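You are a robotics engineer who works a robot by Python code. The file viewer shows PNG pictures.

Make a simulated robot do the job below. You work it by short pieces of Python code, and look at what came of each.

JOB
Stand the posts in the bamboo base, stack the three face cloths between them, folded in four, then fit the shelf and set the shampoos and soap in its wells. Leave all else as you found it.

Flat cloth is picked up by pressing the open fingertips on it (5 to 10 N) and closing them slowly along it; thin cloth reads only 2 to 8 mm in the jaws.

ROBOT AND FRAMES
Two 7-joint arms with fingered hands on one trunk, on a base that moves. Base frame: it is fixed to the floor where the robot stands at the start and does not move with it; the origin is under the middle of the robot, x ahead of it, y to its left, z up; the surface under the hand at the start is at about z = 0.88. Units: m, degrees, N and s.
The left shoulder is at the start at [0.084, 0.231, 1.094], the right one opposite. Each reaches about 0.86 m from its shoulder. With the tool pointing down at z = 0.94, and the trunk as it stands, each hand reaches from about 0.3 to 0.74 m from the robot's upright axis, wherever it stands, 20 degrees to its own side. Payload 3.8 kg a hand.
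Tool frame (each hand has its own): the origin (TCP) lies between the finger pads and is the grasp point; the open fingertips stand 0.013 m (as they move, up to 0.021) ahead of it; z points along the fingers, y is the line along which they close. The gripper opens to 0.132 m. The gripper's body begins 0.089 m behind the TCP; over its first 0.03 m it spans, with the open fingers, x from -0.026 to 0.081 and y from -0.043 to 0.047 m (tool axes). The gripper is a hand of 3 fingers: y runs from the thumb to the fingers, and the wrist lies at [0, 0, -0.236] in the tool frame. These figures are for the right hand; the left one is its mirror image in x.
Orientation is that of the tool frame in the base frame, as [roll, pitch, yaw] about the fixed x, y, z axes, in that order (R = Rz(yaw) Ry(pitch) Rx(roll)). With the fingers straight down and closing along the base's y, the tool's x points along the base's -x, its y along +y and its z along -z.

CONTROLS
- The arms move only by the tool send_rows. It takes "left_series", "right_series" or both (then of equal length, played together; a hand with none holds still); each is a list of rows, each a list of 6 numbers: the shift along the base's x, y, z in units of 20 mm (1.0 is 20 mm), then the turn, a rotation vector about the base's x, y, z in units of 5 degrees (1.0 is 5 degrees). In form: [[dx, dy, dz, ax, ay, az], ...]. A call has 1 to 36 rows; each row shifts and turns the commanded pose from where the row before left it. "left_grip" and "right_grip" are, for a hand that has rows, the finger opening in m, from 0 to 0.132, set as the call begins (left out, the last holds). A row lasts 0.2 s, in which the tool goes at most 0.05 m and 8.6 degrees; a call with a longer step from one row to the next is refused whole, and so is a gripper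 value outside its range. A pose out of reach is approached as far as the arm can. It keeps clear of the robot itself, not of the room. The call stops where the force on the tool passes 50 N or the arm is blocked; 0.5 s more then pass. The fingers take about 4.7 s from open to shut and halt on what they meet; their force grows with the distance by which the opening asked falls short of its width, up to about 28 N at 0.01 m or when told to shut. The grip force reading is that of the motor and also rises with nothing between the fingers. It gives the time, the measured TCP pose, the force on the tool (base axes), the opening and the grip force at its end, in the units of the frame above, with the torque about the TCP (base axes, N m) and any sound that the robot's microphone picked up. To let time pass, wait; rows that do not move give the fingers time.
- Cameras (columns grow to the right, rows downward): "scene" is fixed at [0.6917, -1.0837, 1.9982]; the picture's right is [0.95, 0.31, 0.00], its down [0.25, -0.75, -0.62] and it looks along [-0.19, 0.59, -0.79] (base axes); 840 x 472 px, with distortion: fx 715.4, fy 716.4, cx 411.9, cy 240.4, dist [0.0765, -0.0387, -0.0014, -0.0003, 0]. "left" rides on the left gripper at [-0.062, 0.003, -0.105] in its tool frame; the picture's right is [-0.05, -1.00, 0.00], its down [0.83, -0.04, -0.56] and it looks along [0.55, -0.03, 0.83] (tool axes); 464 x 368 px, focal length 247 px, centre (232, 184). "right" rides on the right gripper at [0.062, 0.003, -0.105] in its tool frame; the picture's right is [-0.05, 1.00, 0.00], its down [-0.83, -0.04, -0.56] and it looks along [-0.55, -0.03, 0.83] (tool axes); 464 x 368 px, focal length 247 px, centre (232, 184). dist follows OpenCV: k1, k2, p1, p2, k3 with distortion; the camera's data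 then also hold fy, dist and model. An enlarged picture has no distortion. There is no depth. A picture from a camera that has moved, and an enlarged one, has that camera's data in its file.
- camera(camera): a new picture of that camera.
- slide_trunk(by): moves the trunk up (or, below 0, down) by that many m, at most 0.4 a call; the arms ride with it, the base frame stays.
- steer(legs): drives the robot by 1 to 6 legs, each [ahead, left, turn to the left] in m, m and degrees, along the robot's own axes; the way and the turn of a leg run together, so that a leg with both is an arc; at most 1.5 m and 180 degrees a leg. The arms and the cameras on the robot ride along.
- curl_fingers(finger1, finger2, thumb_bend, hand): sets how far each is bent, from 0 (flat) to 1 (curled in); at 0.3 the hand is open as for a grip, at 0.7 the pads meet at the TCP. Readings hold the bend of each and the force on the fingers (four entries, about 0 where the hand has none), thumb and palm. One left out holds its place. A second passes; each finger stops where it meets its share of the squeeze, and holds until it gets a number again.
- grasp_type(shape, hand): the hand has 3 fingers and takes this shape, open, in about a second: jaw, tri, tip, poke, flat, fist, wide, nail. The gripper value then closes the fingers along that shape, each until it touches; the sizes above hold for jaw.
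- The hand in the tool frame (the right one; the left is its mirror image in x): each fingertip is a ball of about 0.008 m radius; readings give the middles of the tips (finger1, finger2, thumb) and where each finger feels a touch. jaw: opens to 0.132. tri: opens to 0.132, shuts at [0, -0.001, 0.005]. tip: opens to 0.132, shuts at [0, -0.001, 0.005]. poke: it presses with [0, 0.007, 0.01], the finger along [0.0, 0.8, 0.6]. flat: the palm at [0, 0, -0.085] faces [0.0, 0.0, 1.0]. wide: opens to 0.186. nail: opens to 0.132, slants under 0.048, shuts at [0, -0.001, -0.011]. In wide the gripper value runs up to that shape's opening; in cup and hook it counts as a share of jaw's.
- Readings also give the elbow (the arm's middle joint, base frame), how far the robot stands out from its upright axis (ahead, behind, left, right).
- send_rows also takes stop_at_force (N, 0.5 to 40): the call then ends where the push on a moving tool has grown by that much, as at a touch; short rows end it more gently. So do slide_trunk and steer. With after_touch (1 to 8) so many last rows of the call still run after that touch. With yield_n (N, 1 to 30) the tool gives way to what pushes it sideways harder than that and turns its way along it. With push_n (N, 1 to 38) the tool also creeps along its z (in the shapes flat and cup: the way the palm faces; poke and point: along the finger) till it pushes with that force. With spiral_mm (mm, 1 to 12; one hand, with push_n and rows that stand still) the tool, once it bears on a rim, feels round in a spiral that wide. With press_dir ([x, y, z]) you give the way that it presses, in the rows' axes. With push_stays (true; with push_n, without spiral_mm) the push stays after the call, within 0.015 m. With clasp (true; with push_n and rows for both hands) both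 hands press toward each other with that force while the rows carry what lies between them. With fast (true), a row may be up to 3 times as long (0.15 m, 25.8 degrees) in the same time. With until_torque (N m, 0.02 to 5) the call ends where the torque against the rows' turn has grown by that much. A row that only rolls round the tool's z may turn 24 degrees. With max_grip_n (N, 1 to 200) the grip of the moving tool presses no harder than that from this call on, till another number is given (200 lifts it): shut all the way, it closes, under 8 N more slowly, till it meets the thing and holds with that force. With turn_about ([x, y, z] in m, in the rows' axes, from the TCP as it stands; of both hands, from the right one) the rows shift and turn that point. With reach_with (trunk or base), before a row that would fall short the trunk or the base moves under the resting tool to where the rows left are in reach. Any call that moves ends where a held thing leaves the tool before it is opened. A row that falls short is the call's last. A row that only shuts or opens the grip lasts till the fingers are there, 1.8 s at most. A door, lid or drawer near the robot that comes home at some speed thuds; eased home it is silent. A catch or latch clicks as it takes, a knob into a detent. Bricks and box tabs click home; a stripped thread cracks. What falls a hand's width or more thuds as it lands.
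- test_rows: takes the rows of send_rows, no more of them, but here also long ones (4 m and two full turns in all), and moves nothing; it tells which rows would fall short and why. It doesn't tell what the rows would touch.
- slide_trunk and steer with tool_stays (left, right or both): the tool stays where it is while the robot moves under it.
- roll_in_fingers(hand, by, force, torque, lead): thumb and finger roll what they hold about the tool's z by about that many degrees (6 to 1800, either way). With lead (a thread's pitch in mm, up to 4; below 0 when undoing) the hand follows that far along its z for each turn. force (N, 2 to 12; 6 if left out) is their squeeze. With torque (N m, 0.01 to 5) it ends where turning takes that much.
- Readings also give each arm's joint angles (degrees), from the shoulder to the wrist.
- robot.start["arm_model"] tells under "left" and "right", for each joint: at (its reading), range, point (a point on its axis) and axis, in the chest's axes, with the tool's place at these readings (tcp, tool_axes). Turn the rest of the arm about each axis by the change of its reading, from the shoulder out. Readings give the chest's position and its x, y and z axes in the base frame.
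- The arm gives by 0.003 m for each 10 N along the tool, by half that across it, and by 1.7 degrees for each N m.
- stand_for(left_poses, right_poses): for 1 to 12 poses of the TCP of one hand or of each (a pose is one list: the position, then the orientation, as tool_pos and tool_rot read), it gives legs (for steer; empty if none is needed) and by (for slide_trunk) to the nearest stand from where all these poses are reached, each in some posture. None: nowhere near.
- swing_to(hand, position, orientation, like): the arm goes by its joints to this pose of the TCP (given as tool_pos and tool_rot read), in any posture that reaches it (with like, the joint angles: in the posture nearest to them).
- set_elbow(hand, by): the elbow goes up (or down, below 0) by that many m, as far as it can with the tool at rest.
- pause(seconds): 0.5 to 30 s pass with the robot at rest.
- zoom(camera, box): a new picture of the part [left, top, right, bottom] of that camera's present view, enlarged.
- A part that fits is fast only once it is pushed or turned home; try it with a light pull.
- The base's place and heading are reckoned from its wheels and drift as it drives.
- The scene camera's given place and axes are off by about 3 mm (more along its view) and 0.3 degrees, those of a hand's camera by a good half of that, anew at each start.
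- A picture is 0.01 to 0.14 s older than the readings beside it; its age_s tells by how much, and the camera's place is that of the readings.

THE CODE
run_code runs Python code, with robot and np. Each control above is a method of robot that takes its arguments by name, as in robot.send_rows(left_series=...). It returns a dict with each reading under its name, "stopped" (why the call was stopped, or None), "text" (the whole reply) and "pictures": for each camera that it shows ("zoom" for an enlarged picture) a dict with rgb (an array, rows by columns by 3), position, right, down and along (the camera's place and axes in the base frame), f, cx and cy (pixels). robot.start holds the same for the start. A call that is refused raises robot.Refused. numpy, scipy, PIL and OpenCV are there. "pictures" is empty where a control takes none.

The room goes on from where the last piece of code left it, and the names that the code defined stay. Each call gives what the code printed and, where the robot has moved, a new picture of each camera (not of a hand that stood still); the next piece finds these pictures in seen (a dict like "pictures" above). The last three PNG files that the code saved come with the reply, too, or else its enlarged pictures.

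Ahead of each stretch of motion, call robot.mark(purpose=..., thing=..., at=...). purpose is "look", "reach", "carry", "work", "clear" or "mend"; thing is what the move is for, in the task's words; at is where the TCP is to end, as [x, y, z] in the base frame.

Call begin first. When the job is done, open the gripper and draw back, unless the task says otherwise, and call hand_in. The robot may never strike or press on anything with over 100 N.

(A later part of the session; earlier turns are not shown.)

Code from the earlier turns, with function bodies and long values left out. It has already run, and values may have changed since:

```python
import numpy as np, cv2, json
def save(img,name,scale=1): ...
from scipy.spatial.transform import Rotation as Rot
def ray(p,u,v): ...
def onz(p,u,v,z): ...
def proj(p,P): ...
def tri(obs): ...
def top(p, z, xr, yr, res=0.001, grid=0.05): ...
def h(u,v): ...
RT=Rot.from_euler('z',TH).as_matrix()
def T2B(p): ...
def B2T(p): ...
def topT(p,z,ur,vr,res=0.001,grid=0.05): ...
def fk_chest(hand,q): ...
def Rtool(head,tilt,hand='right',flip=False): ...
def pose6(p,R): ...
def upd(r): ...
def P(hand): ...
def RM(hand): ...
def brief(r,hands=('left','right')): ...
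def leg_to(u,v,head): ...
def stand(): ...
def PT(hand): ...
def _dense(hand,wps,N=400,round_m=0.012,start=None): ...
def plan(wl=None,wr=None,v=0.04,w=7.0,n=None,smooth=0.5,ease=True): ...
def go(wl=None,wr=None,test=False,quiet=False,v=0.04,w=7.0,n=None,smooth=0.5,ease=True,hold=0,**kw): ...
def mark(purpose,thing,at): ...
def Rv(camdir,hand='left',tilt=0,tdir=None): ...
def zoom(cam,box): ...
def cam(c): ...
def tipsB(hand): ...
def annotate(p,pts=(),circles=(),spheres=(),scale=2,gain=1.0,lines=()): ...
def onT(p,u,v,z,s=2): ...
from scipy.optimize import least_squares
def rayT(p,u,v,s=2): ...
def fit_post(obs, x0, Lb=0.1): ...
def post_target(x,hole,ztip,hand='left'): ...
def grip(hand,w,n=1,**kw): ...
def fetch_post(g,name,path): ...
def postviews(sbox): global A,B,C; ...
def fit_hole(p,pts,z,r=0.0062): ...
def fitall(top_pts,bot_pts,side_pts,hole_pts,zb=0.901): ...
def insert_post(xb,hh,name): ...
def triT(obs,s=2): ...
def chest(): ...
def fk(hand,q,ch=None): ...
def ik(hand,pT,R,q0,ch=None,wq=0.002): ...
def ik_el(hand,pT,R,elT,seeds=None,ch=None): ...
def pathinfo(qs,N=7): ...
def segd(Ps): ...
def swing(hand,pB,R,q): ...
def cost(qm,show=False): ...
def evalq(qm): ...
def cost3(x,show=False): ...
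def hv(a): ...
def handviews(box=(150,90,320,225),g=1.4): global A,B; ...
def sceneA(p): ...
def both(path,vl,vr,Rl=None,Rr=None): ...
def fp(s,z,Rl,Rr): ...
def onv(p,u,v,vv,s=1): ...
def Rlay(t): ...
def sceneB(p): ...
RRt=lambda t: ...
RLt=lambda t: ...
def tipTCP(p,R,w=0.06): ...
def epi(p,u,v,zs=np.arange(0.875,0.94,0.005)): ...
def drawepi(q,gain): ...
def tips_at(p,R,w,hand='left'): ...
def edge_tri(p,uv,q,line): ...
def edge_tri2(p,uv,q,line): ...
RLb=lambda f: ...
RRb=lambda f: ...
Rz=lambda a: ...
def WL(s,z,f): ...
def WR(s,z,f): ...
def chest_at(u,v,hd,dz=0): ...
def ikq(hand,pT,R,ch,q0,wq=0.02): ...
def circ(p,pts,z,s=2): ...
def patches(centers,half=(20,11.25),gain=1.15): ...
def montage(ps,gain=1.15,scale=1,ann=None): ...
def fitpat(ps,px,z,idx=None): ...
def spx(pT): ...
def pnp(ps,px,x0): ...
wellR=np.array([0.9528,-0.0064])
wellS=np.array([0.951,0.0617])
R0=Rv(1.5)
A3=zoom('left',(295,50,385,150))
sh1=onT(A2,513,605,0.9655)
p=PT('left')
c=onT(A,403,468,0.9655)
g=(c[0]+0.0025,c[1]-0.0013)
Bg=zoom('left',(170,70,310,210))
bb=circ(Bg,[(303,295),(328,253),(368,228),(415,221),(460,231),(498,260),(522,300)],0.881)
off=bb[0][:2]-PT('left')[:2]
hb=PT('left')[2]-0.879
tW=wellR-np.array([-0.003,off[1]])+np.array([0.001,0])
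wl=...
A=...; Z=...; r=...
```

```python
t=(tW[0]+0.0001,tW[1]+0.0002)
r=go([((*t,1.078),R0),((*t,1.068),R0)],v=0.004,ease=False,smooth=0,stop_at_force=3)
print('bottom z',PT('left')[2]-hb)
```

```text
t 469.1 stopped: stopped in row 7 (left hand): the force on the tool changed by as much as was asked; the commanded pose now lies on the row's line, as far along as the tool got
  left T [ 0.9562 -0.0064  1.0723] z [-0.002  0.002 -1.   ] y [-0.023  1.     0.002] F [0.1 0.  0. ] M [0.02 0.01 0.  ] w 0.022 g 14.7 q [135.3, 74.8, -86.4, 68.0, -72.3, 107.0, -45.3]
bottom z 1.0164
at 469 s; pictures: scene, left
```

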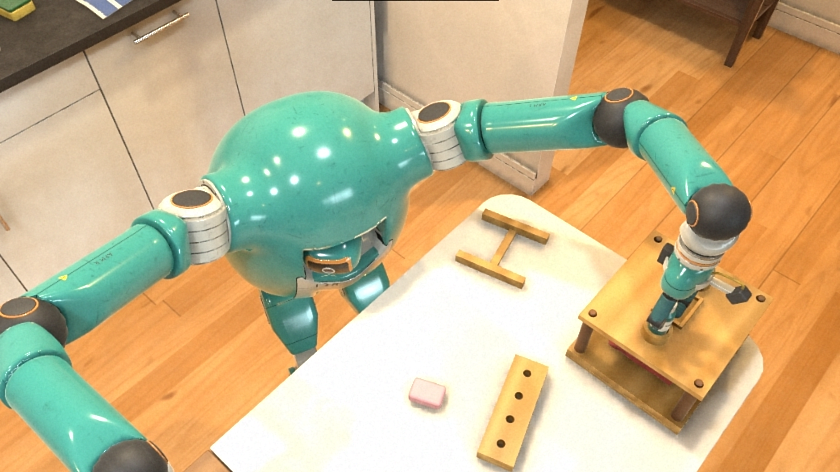

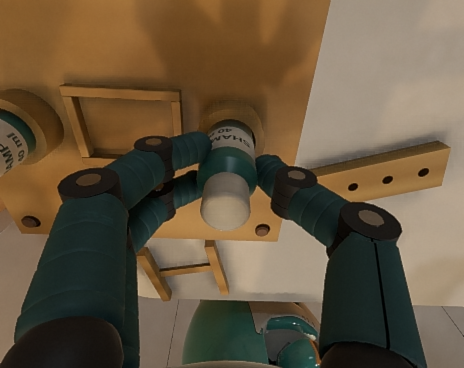

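```python
mark('clear','shampoo',(0.89,-0.01,1.10))
r=upd(robot.send_rows(left_series=[[0]*6]*2,left_grip=0.05));p=PT('left')
top=np.array([onT(A3,x-928,y,0.897) for x,y in [(1222,262),(1555,135),(1580,580),(1288,672)]]);print(top,top.mean(0))
sc=top.mean(0);ax=(top[0]+top[1]-top[2]-top[3]);hs=np.degrees(np.arctan2(ax[1],ax[0]));print(hs)
RS=Rv(hs)
wl=[((0.928,p[1],1.088),R0),((0.885,-0.012,1.10),R0),((0.79,-0.17,1.06),Rv(13)),((sc[0]+0.002,sc[1],0.985),RS),((sc[0]+0.002,sc[1],0.955),RS)]
r=go(wl,test=True,v=0.03)
if 'every row' in r['text']:
    r=go(wl[:2],v=0.02)
    mark('reach','soap',(sc[0],sc[1],0.897))
    r=go(wl[2:],v=0.032,left_grip=0.058,max_grip_n=12)
    A=zoom('left',(165,55,315,190));save(annotate(A,gain=1.6),'a.png')
```

```text
[[ 0.7357 -0.2555  0.897 ]
 [ 0.7506 -0.2868  0.897 ]
 [ 0.7035 -0.3075  0.897 ]
 [ 0.6893 -0.2762  0.897 ]] [ 0.7197 -0.2815  0.897 ]
23.884498861879123
17 rows; every row is in reach
left fingertips at the last pose, as now bent (base frame): [[0.556, -0.521, 0.95], [0.532, -0.52, 0.95], [0.543, -0.587, 0.951]]
t 472.2 stopped: None
  left T [ 0.8854 -0.0121  1.0999] z [ 0.003  0.    -1.   ] y [-0.024  1.    -0.   ] F [ 0.3  0.  -0.4] M [0.01 0.03 0.  ] w 0.0499 g 0.1 q [139.2, 81.9, -82.8, 85.3, -67.5, 110.1, -32.4]
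t 475.4 stopped: None
  left T [ 0.7219 -0.2813  0.9546] z [-0.001  0.002 -1.   ] y [-0.404  0.915  0.002] F [ 0.1  0.1 -0.3] M [-0.01 -0.    0.  ] w 0.0574 g 0.1 q [137.9, 47.4, -89.3, 102.8, -66.4, 81.9, 34.8]
at 475 s; pictures: scene, left, a.png
```

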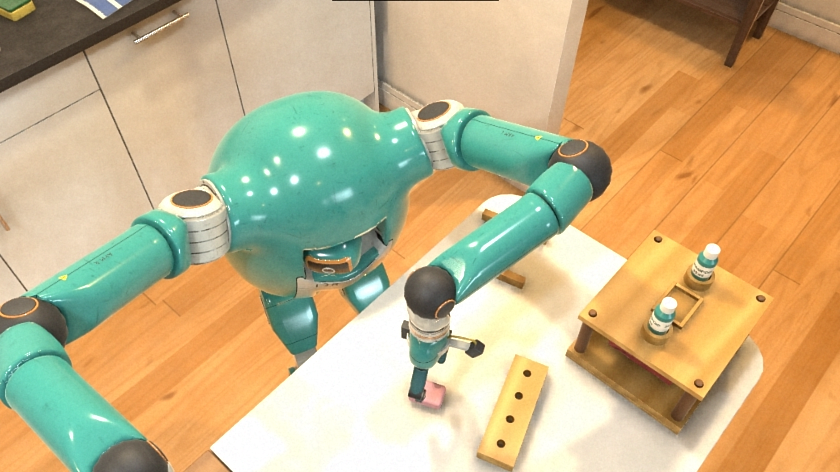

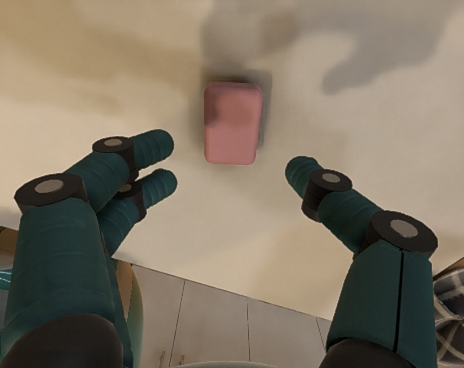

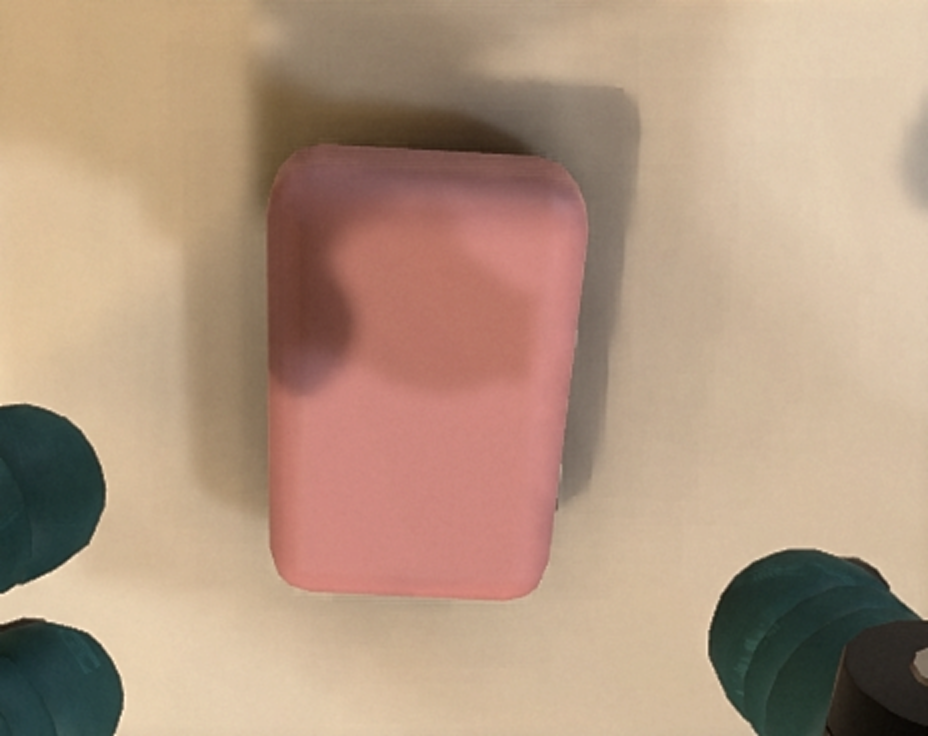

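```python
def pinkhull(p):
    im=cv2.GaussianBlur(p['rgb'],(0,0),1).astype(float)
    m=((im[...,0]>1.28*im[...,1])&(im[...,2]>0.93*im[...,1])&(im[...,0]>40)).astype(np.uint8)
    n,lab,st,_=cv2.connectedComponentsWithStats(m);i=1+np.argmax(st[1:,4]);ys,xs=np.nonzero(lab==i);return np.stack([xs,ys],1).astype(float)
angs=np.radians(np.arange(0,360,10));DIRS=np.stack([np.cos(angs),np.sin(angs)],1)
sph=np.array([[np.cos(a)*np.cos(e),np.sin(a)*np.cos(e),np.sin(e)] for a in np.radians(np.arange(0,360,20)) for e in np.radians(np.arange(-80,81,20))])
def boxpts(c,R,h,r):
    cs=np.array([[i,j,k] for i in(-1,1) for j in(-1,1) for k in(-1,1)])*(np.array(h)-r)
    return ((cs[:,None]+r*sph[None]).reshape(-1,3))@R.T+c
def supp(p,X): return (proj(p,X)@DIRS.T).max(0)
views=[A,A3,Bs:=None] if False else [A,A3]
obs=[(pinkhull(p)@DIRS.T).max(0)+0.3 for p in views]
def f(x):
    X=boxpts(T2B([x[0],x[1],x[2]+x[6]]),RT@Rz(x[3]),x[4:7],x[7])
    return np.concatenate([supp(p,X)-o for p,o in zip(views,obs)])
s=least_squares(f,[0.72,-0.281,0.879,24,0.028,0.019,0.01,0.005],x_scale=[1e-3]*3+[1]+[1e-3]*4,loss='soft_l1');print(s.x.round(4),np.abs(s.fun).mean())
soap=s.x
```

```text
[ 0.7212 -0.2849  0.8753 26.5835  0.0276  0.0172  0.0103  0.006 ] 6.807593216676929
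at 475 s; pictures: none, as the robot has not moved
```

```python
def pinkhull(p):
    im=cv2.GaussianBlur(p['rgb'],(0,0),1).astype(float)
    m=((im[...,0]+im[...,2]-2*im[...,1])/(im.sum(2)+1)>0.075).astype(np.uint8)
    n,lab,st,_=cv2.connectedComponentsWithStats(m)
    cand=[i for i in range(1,n) if st[i,4]>500];ctr=np.array(m.shape[::-1])/2
    i=min(cand,key=lambda i:np.linalg.norm(_[i]-ctr));ys,xs=np.nonzero(lab==i);return np.stack([xs,ys],1).astype(float)
obs=[(pinkhull(p)@DIRS.T).max(0)+0.3 for p in views]
s=least_squares(f,[0.72,-0.281,0.879,24,0.028,0.019,0.01,0.005],x_scale=[1e-3]*3+[1]+[1e-3]*4,loss='soft_l1');print(s.x.round(4),np.abs(s.fun).mean())
soap=s.x;X=boxpts(T2B([soap[0],soap[1],soap[2]+soap[6]]),RT@Rz(soap[3]),soap[4:7],soap[7])
ims=[]
for p in views:
    im=annotate(p,gain=1.6);cv2.polylines(im,[cv2.convexHull((pinkhull(p)*2+0.5).astype(np.int32))],True,(0,0,255),1);cv2.polylines(im,[cv2.convexHull((proj(p,X)*2+0.5).astype(np.int32))],True,(0,255,0),1);ims.append(im)
save(np.hstack(ims),'a.png')
```

```text
[ 0.7185 -0.2833  0.8714 23.6551  0.0287  0.0196  0.0114  0.0058] 0.8288066631092744
at 475 s; pictures: a.png
```

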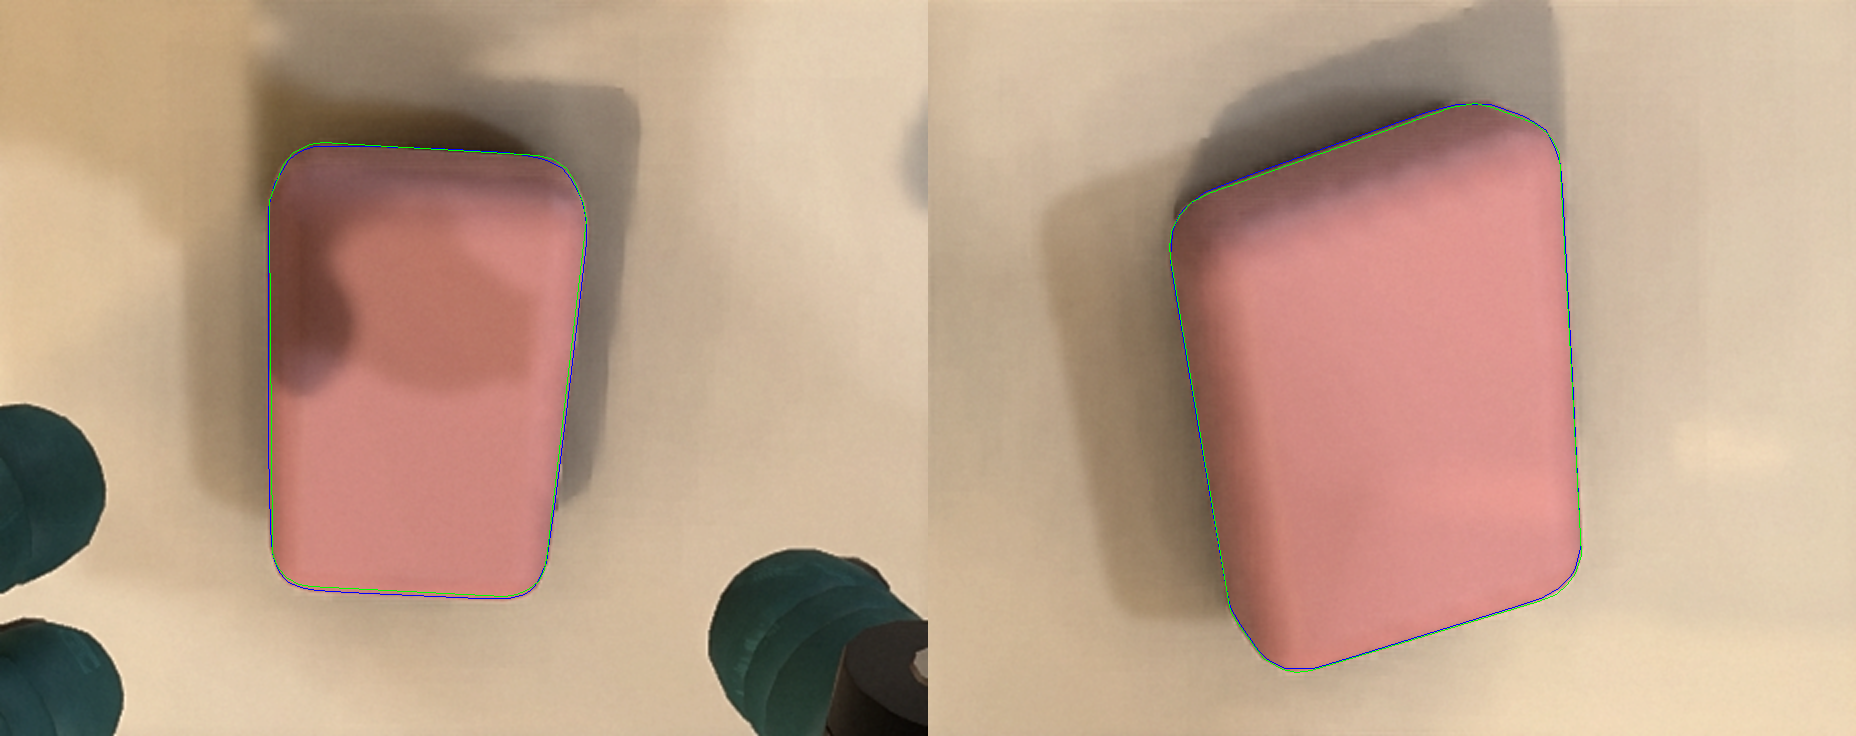

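```python
def f2(x): return f([x[0],x[1],0.879,x[2],0.0275,0.01875,0.011,0.0055])[:36]
s=least_squares(f2,[0.72,-0.281,24],x_scale=[1e-3,1e-3,1]);print(s.x.round(4),np.abs(s.fun).mean())
hs=s.x[2];RS=Rv(hs);g=s.x[:2]+0.002*np.array([np.cos(np.radians(hs)),np.sin(np.radians(hs))])
r=go([((*g,0.925),RS),((*g,0.8985),RS)],v=0.014,left_grip=0.052)
r=upd(robot.send_rows(left_series=[[0]*6]*2,left_grip=0.0));brief(r,['left']);print(r['left_fingertips'],r['left_finger forces'])
Bg=zoom('left',(160,75,320,225));save(annotate(Bg,gain=1.6),'a.png')
```

```text
[ 0.7206 -0.2822 23.7464] 0.3536679107150257
t 477.0 stopped: None
  left T [ 0.7214 -0.2814  0.8987] z [-0.  0. -1.] y [-0.402  0.916  0.   ] F [ 0.2  0.3 -0.2] M [-0.03  0.02  0.  ] w 0.0516 g 0.1 q [132.9, 46.0, -91.9, 105.4, -72.3, 76.8, 37.1]
t 478.4 stopped: None
  left T [ 0.7216 -0.2813  0.899 ] z [-0.  0. -1.] y [-0.402  0.916  0.   ] F [ 0.1  0.3 -0.2] M [-0.02  0.    0.  ] w 0.0345 g 11.8 q [133.0, 46.0, -91.9, 105.4, -72.2, 76.8, 37.2]
[[-0.0123, 0.0251, 0.0054], [0.0109, 0.0245, 0.0051], [0.0006, -0.0255, 0.0039]] [5.3, 5.3, 0.0, 0.0, 10.6, 0.0]
at 478 s; pictures: scene, left, a.png
```

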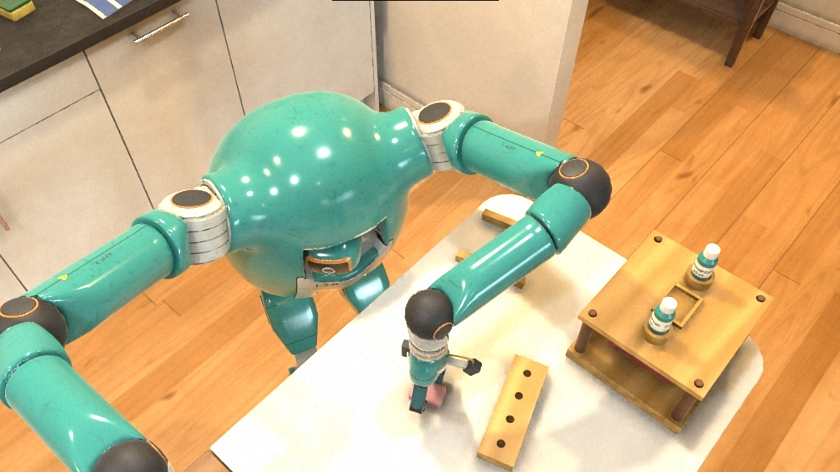

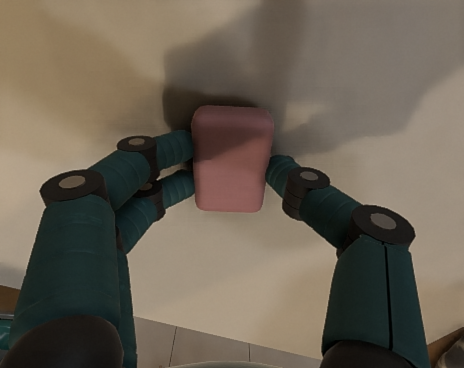

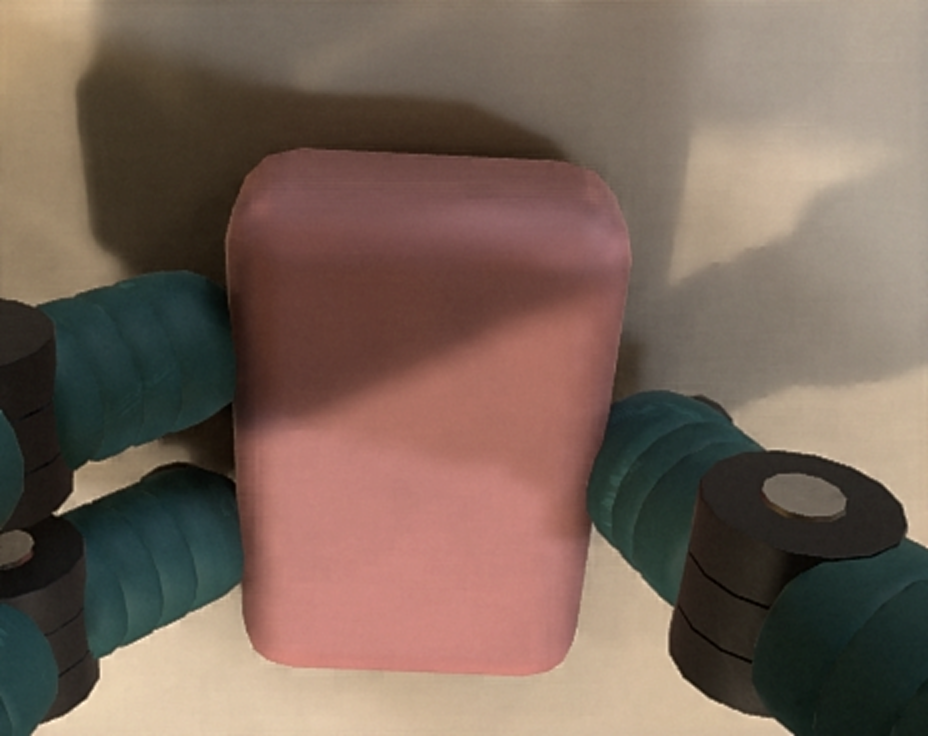

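```python
print(PT('left'), wellS, hs)
```

```text
[ 0.7216 -0.2813  0.899 ] [0.951  0.0617] 23.746355522338508
at 478 s; pictures: none, as the robot has not moved
```

```python
s=cam('scene'); save(s['rgb'],'s.png',2)
l=cam('left'); save(l['rgb'],'l.png',2)
z=zoom('scene',[610,240,770,380]); save(z['rgb'],'z.png',1)
RW=Rv(91.5)
p0=PT('left')
wl=[((p0[0],p0[1],0.94),RS),((0.745,-0.2,1.03),Rv(45)),((0.80,0.0,1.062),Rv(85)),((0.85,0.060,1.062),RW),((0.90,0.0625,1.06),RW)]
go(wl,test=True)
go(wl+[((0.951,0.063,1.06),RW),((0.951,0.063,1.036),RW)],test=True)
```

```text
16 rows; every row is in reach
left fingertips at the last pose, as now bent (base frame): [[0.829, -0.292, 1.055], [0.819, -0.314, 1.055], [0.871, -0.322, 1.056]]
17 rows; every row is in reach
left fingertips at the last pose, as now bent (base frame): [[0.875, -0.312, 1.031], [0.866, -0.334, 1.031], [0.918, -0.343, 1.032]]
at 478 s; pictures: scene, s.png, l.png, z.png
```

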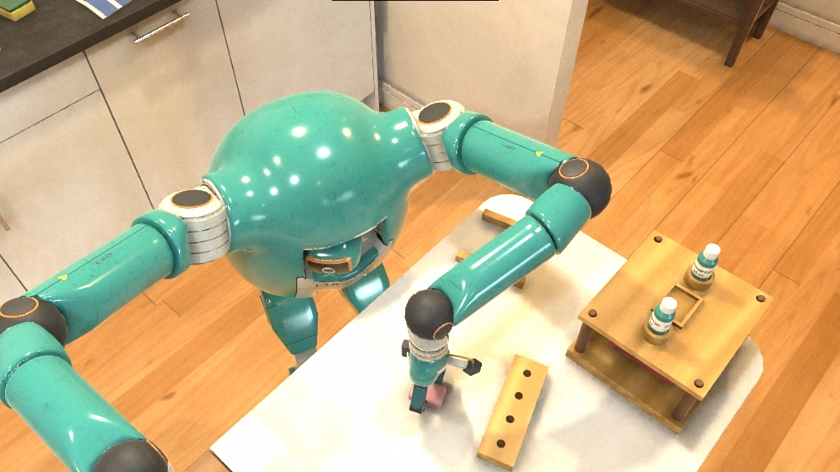

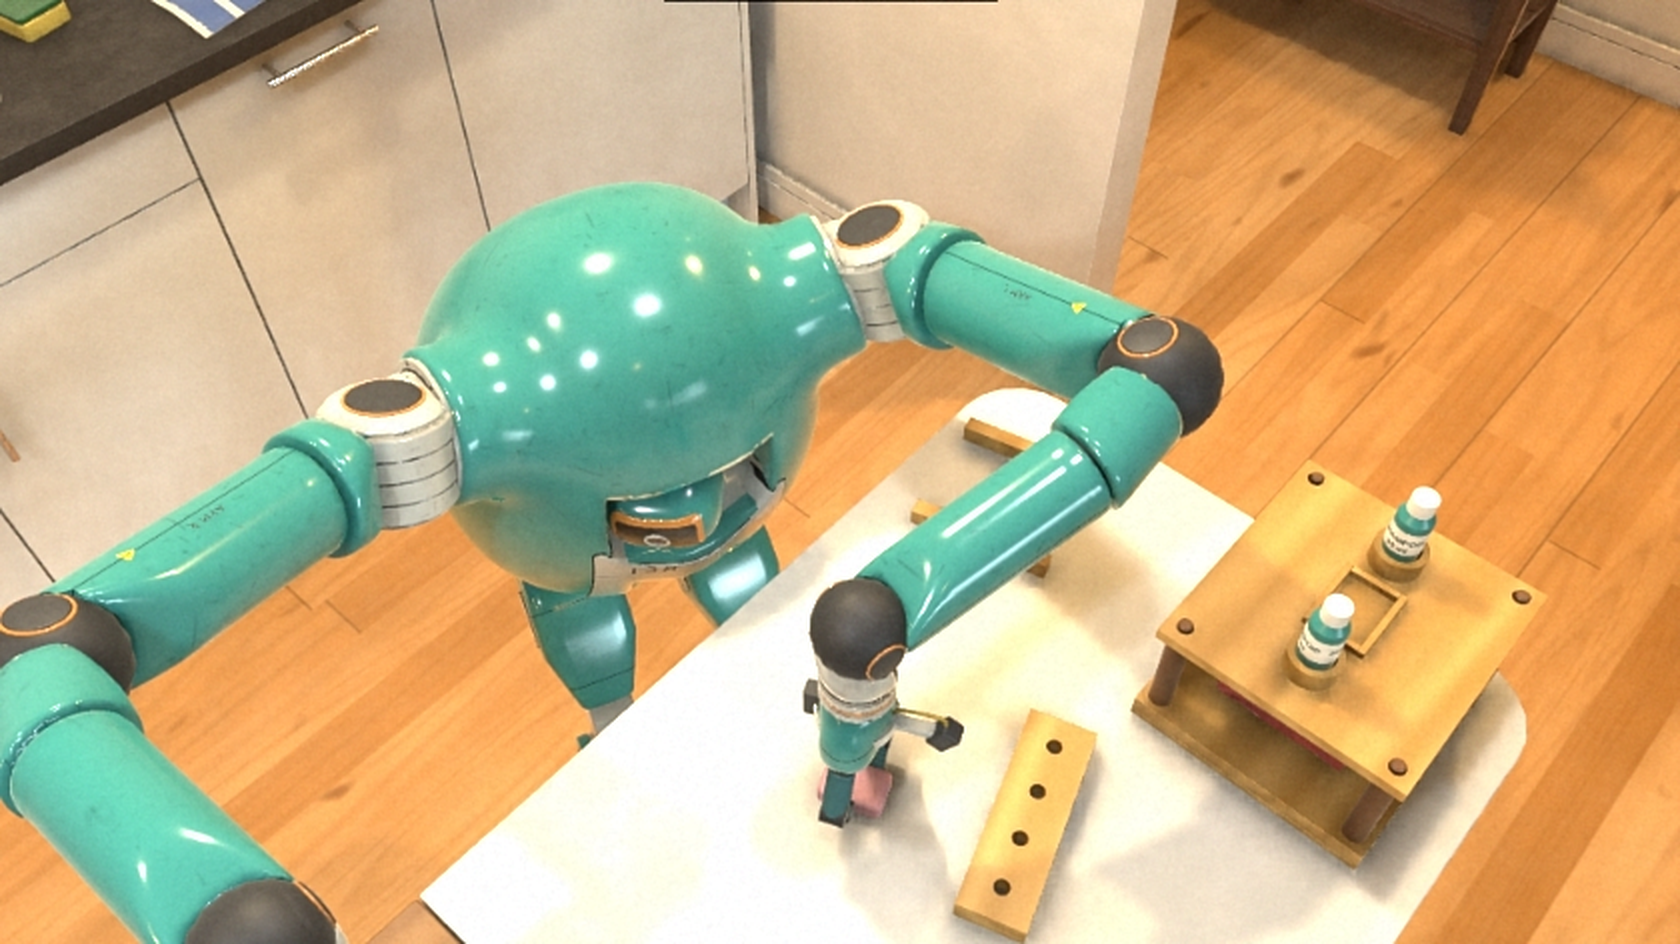

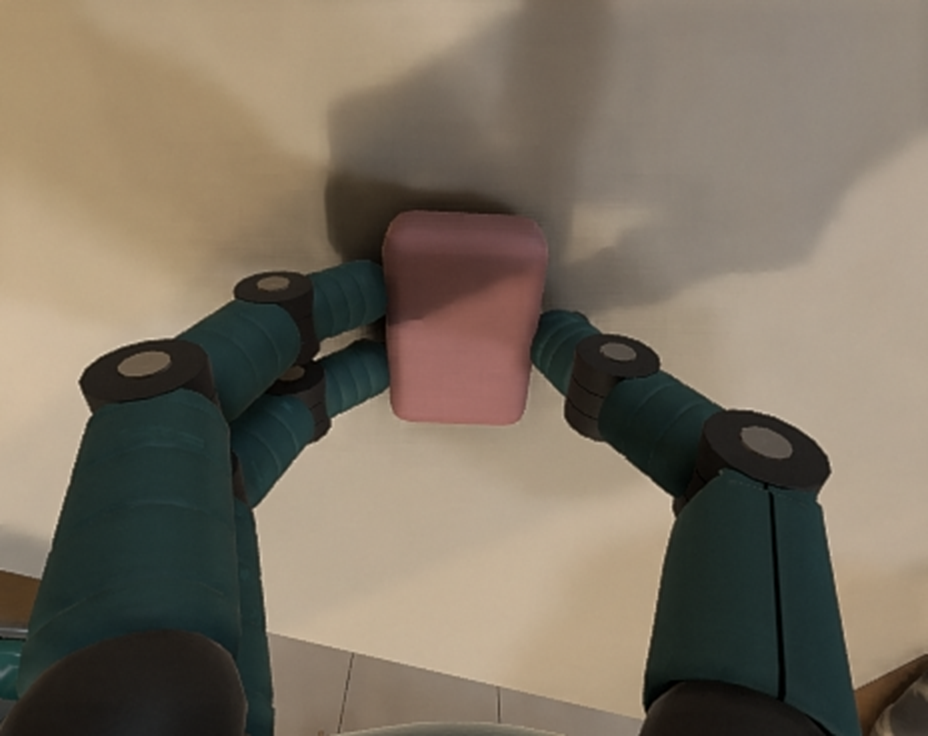

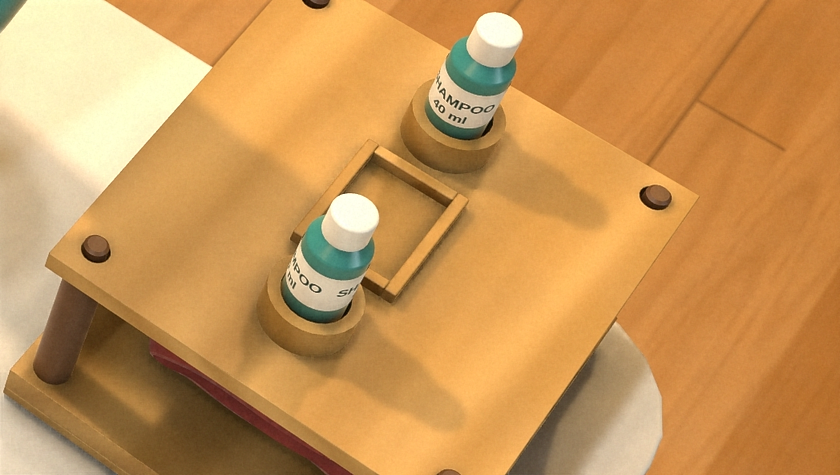

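```python
mark('carry','soap',(0.951,0.063,1.037))
wl=[((p0[0],p0[1],0.94),RS),((0.745,-0.2,1.03),Rv(45)),((0.80,0.0,1.062),Rv(85)),((0.85,0.061,1.062),RW),((0.915,0.063,1.06),RW),((0.951,0.063,1.052),RW)]
r=go(wl,v=0.035,w=6)
zl=zoom('left',[132,60,332,260]); 
zs=zoom('scene',[630,255,740,355]); 
save(zl['rgb'],'zl.png'); save(zs['rgb'],'zs.png')
```

```text
t 482.9 stopped: None
  left T [0.952  0.0632 1.0517] z [ 0.    -0.002 -1.   ] y [-0.999 -0.033  0.   ] F [ 0.2  0.2 -0.9] M [-0.02  0.01  0.  ] w 0.0342 g 11.7 q [140.3, 84.5, -98.9, 73.5, -69.5, 101.7, 38.7]
at 483 s; pictures: scene, left, zl.png, zs.png
```

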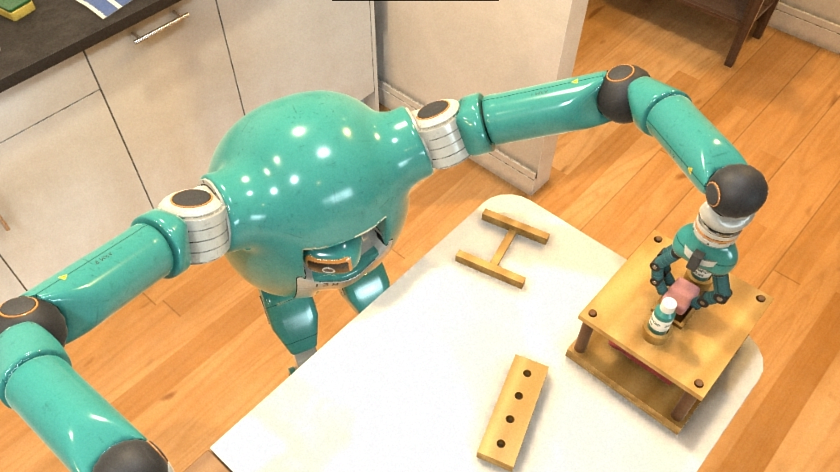

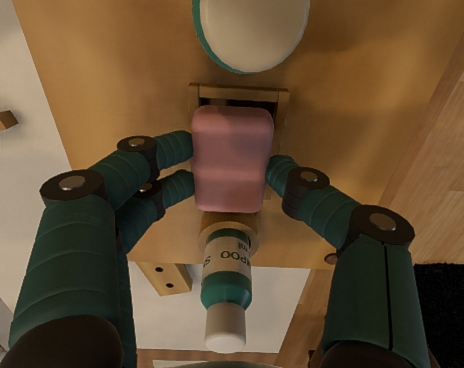

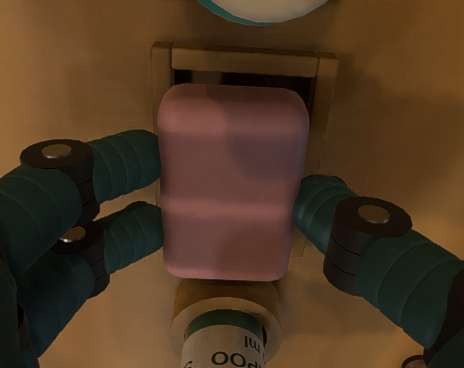

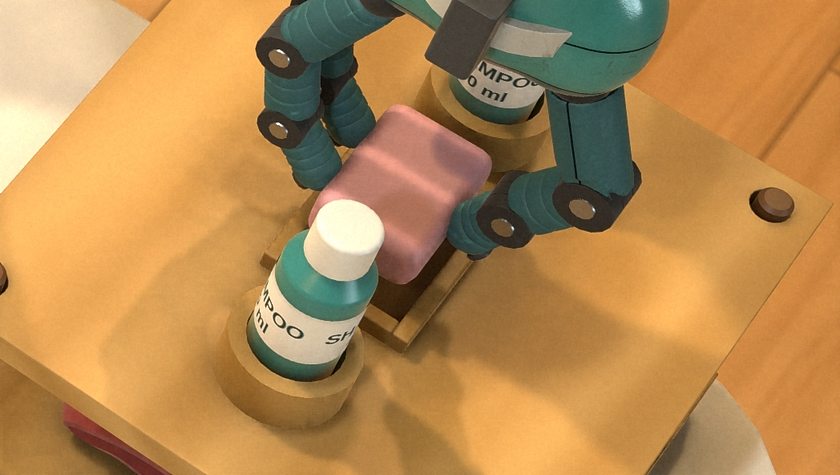

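```python
zl=zoom('left',[172,70,302,230])
print(zl['rgb'].shape)
def rect(c,du,dv,z,h):
    a=np.radians(h); e1=np.array([np.cos(a),np.sin(a),0]); e2=np.array([-np.sin(a),np.cos(a),0])
    C=np.array([c[0],c[1],z])
    return [T2B(C+sx*du/2*e1+sy*dv/2*e2) for sx,sy in((1,1),(-1,1),(-1,-1),(1,-1),(1,1))]
im=annotate(zl,scale=3,gain=2.0)
save(im,'a.png')
im2=annotate(zl,scale=3,gain=2.0,lines=[rect(wellS,0.0415,0.060,1.020,1.5)])
save(im2,'b.png')
```

```text
(368, 464, 3)
at 483 s; pictures: a.png, b.png
```

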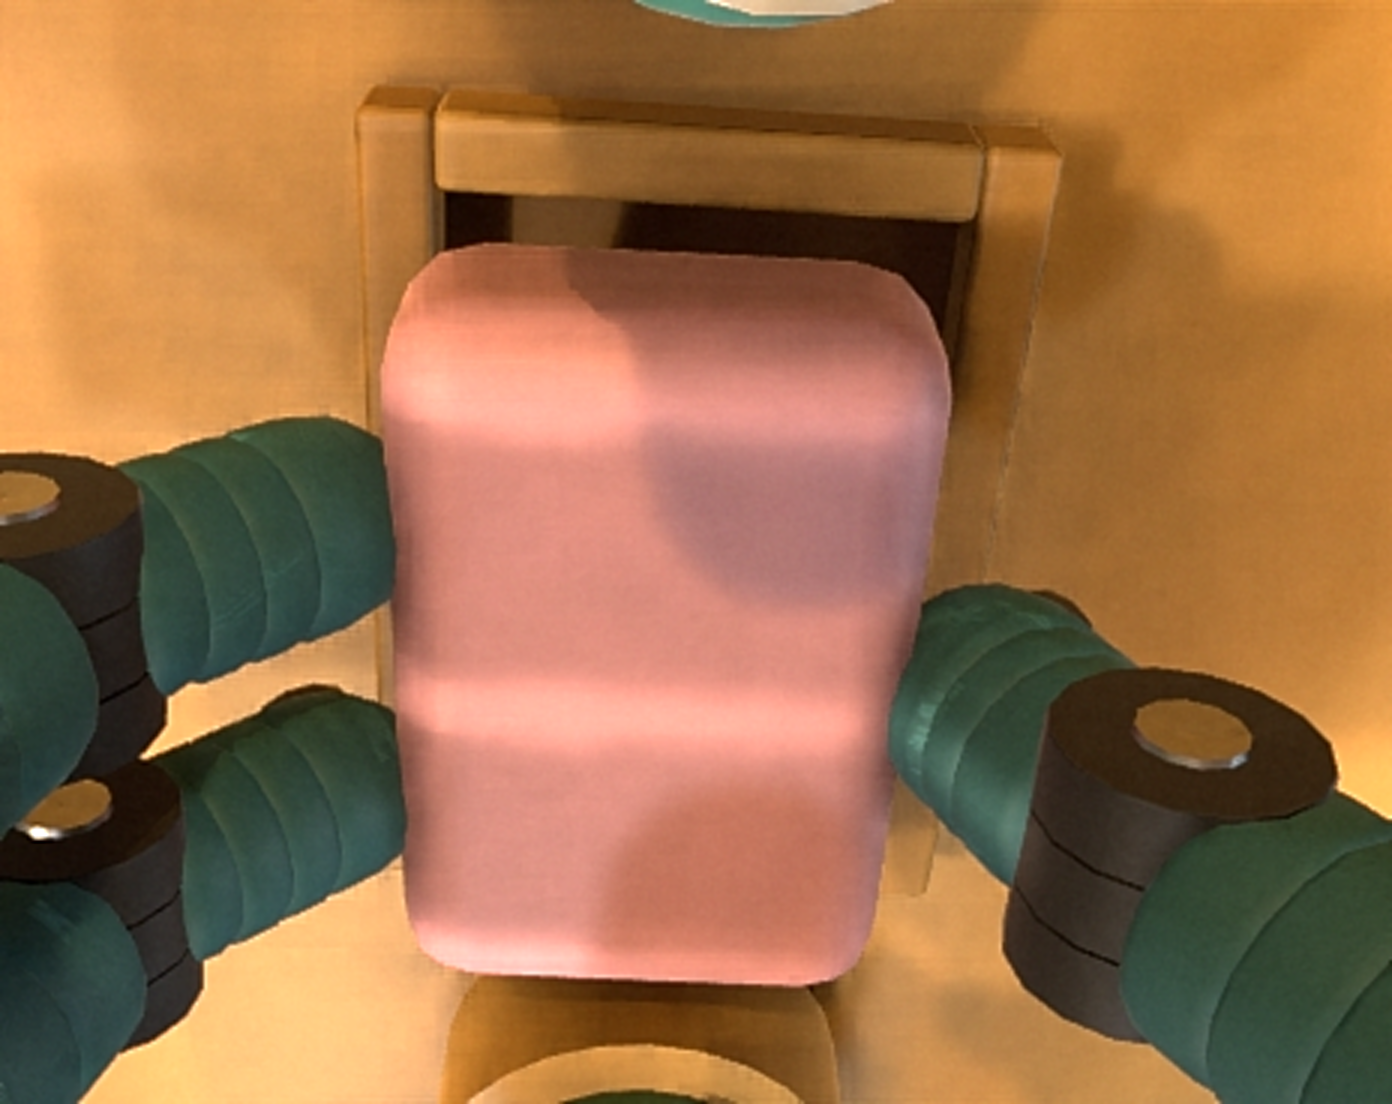

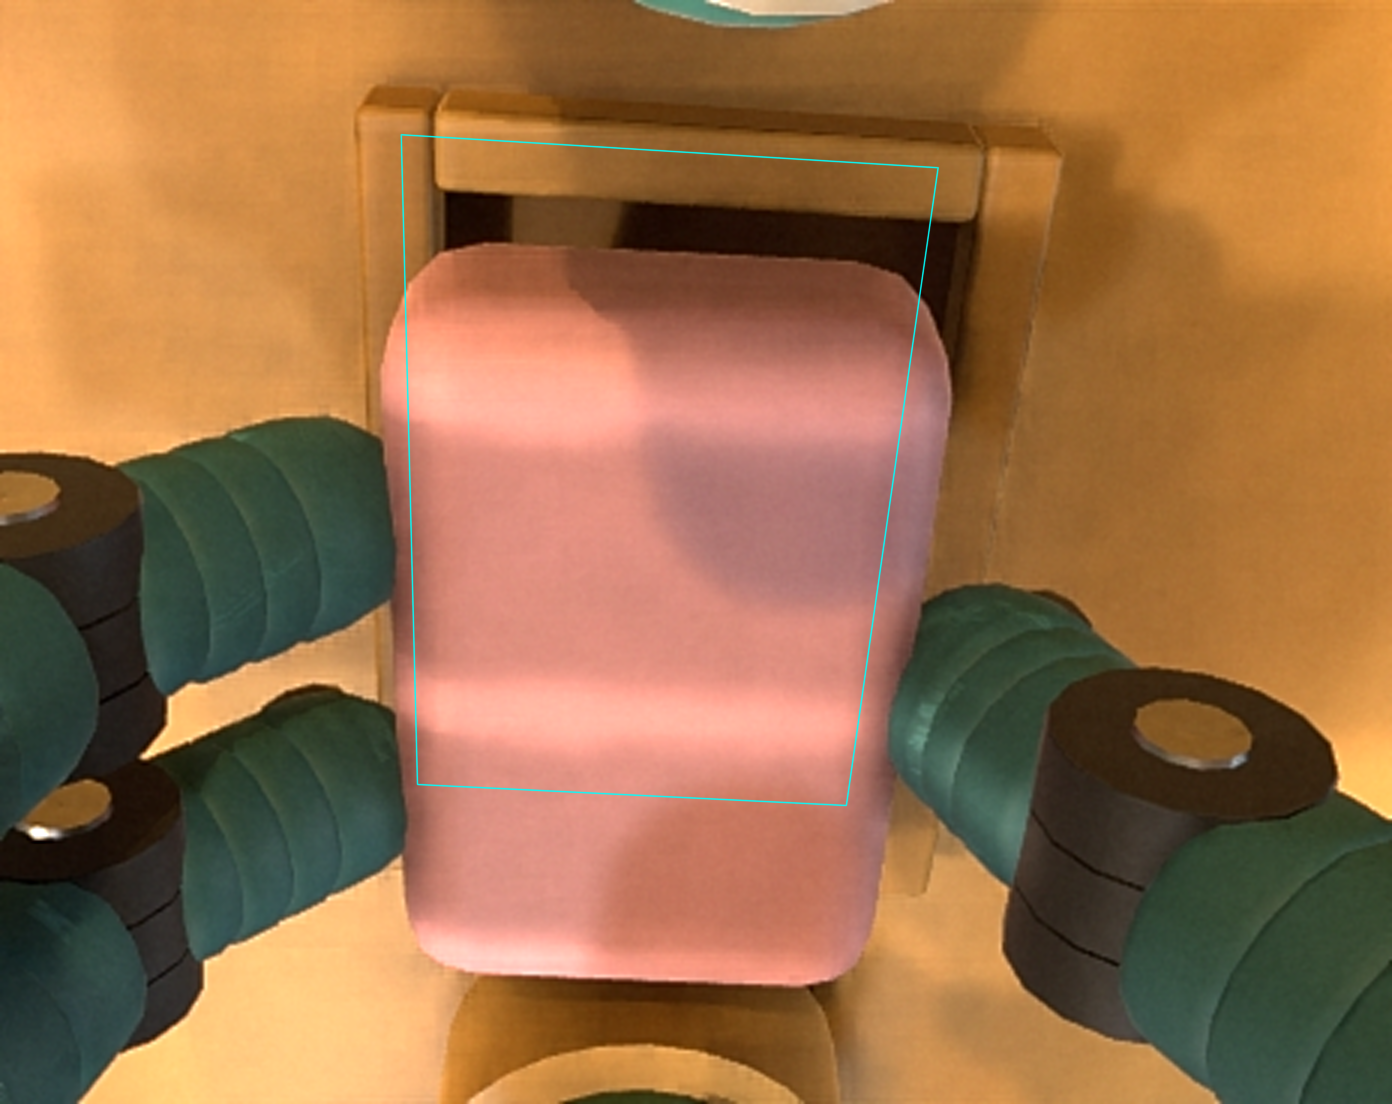

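```python
for z in (1.018,1.020,1.023,1.026):
    pts=[onT(zl,u,v,z,3) for u,v in ((437,188),(978,222),(357,108),(1062,156),(925,895),(368,440),(377,660),(990,560))]
    print(z,[p[:2].round(4).tolist() for p in pts])
    print('  inner w',np.linalg.norm(pts[1]-pts[0]).round(4),'outer w',np.linalg.norm(pts[3]-pts[2]).round(4),'outer L',np.linalg.norm(pts[4]-pts[3]).round(4),'ctr',((pts[2]+pts[4])/2).round(4),'head',np.degrees(np.arctan2(*(pts[3]-pts[2])[[1,0]])).round(2))
from scipy.optimize import least_squares
# soap outline by hand-picked points (3x picture)
ol=np.array([(485,243),(440,252),(408,285),(381,370),(384,430),(398,700),(406,830),(408,920),(425,955),(470,972),(640,980),(810,985),(850,972),(874,930),(892,790),(922,600),(951,400),(942,340),(908,282),(865,262),(680,252)])
ol=(ol+0.5)/3-0.5
S0=(ol@DIRS.T).max(0)
pt=PT('left')
def RzT(h): return RT@Rot.from_euler('z',h,degrees=True).as_matrix()
for zc in (pt[2]-0.011,pt[2]-0.009,pt[2]-0.007):
    f=lambda x: supp(zl,boxpts(T2B([x[0],x[1],zc]),RzT(x[2]),[x[3],x[4],0.011],0.006))-S0
    o=least_squares(f,[0.952,0.062,1.5,0.0187,0.0275],x_scale=[1e-3,1e-3,1,1e-3,1e-3],diff_step=1e-4)
    print(round(zc,4),o.x.round(4),np.sqrt(np.mean(o.fun**2)).round(2))
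```

```text
1.018 [[0.9321, 0.0868], [0.9753, 0.0879], [0.9259, 0.0923], [0.9809, 0.0934], [0.9826, 0.0206], [0.9264, 0.0651], [0.927, 0.0434], [0.9819, 0.0584]]
  inner w 0.0432 outer w 0.055 outer L 0.0729 ctr [0.9542 0.0565 1.018 ] head 1.16
1.02 [[0.9323, 0.0874], [0.9749, 0.0884], [0.9262, 0.0928], [0.9804, 0.0939], [0.982, 0.0221], [0.9267, 0.066], [0.9273, 0.0446], [0.9814, 0.0594]]
  inner w 0.0426 outer w 0.0542 outer L 0.0718 ctr [0.9541 0.0574 1.02  ] head 1.16
1.023 [[0.9326, 0.0882], [0.9742, 0.0891], [0.9266, 0.0935], [0.9796, 0.0945], [0.9813, 0.0243], [0.9272, 0.0672], [0.9277, 0.0463], [0.9807, 0.0608]]
  inner w 0.0416 outer w 0.053 outer L 0.0703 ctr [0.9539 0.0589 1.023 ] head 1.16
1.026 [[0.9329, 0.089], [0.9736, 0.0899], [0.9271, 0.0941], [0.9789, 0.0952], [0.9805, 0.0265], [0.9276, 0.0685], [0.9282, 0.048], [0.9799, 0.0622]]
  inner w 0.0407 outer w 0.0519 outer L 0.0687 ctr [0.9538 0.0603 1.026 ] head 1.16
1.0407 [0.9515 0.0602 2.1888 0.0193 0.0282] 0.58
1.0427 [0.9515 0.0613 2.1813 0.019  0.0276] 0.6
1.0447 [0.9514 0.0625 2.1734 0.0187 0.0271] 0.63
at 483 s; pictures: none, as the robot has not moved
```

```python
RW2=Rv(90.9)
mark('carry','soap',(0.9544,0.0603,1.036))
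r=go([((0.9544,0.0603,1.047),RW2),((0.9544,0.0603,1.032),RW2)],n=8,smooth=0.1,ease=False,stop_at_force=3)
print(r['text'])
zl=zoom('left',[172,70,302,230]); zs=zoom('scene',[630,255,740,355])
save(annotate(zl,scale=2,gain=2.0),'zl.png'); save(zs['rgb'],'zs.png')
```

```text
t 484.9 stopped: stopped in row 7 (left hand): the force on the tool changed by as much as was asked; the commanded pose now lies on the row's line, as far along as the tool got
  left T [0.9536 0.0603 1.0388] z [-0.002 -0.002 -1.   ] y [-1.    -0.012  0.002] F [ 0.2  0.3 -0.1] M [-0.02  0.01  0.  ] w 0.0345 g 12.3 q [138.7, 84.5, -98.7, 74.5, -69.5, 100.0, 38.1]
t: 484.9
left_tool_pos: [0.8945, -0.3359, 1.0388]
left_tool_rot: [179.9, -0.1, -113.5]
left_wrist_force: [0.3, 0.2, -0.1]
left_ft_torque: [-0.01, 0.02, 0.0]
left_width: 0.0345
left_grip_force: 12.3
left_shape: jaw
left_bend: [0.6, 0.6, 0.6]
left_finger forces: [5.8, 6.8, 0.0, 0.0, 12.0, 0.1]
left_fingertips: [[-0.0123, 0.0251, 0.0054], [0.0109, 0.0245, 0.0051], [0.0006, -0.0255, 0.0039]]
left_touch: [[-0.0119, 0.0195, 0.0045], [0.0114, 0.0194, 0.0056], [-0.0007, -0.0198, 0.0037]]
left_joint angles: [138.7, 84.5, -98.7, 74.5, -69.5, 100.0, 38.1]
left_elbow: [0.732, -0.0932, 1.213]
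right_tool_pos: [0.3477, -0.9175, 1.0351]
right_tool_rot: [-178.2, 0.0, -114.5]
right_wrist_force: [-0.1, 0.8, -0.8]
right_ft_torque: [-0.13, -0.02, 0.0]
right_width: 0.0554
right_grip_force: 0.1
right_shape: jaw
right_bend: [0.53, 0.53, 0.53]
right_finger forces: [0.0, 0.1, 0.0, 0.1, 0.1, 0.0]
right_fingertips: [[0.0117, 0.0357, 0.0056], [-0.0113, 0.0363, 0.005], [0.0007, -0.0368, 0.0043]]
right_joint angles: [133.8, 84.6, -91.0, 77.8, -71.6, 99.6, 3.1]
right_elbow: [0.081, -0.7831, 1.2029]
left joints allow a turn about the tool's z of: [210.0, -130.0]
trunk travel left (down, up): [-0.375, 0.107]
robot x, y, heading: [0.215, -0.2494, -43.5]
stands out: [0.62, 0.28, 0.55, 0.55]
chest position: [0.2444, -0.2823, 1.0743]
chest axes: [[0.6472, -0.6151, -0.4503], [0.6889, 0.7249, 0.0], [0.3264, -0.3102, 0.8929]]
stopped in row 7 (left hand): the force on the tool changed by as much as was asked; the commanded pose now lies on the row's line, as far along as the tool got
at 485 s; pictures: scene, left, zl.png, zs.png
```

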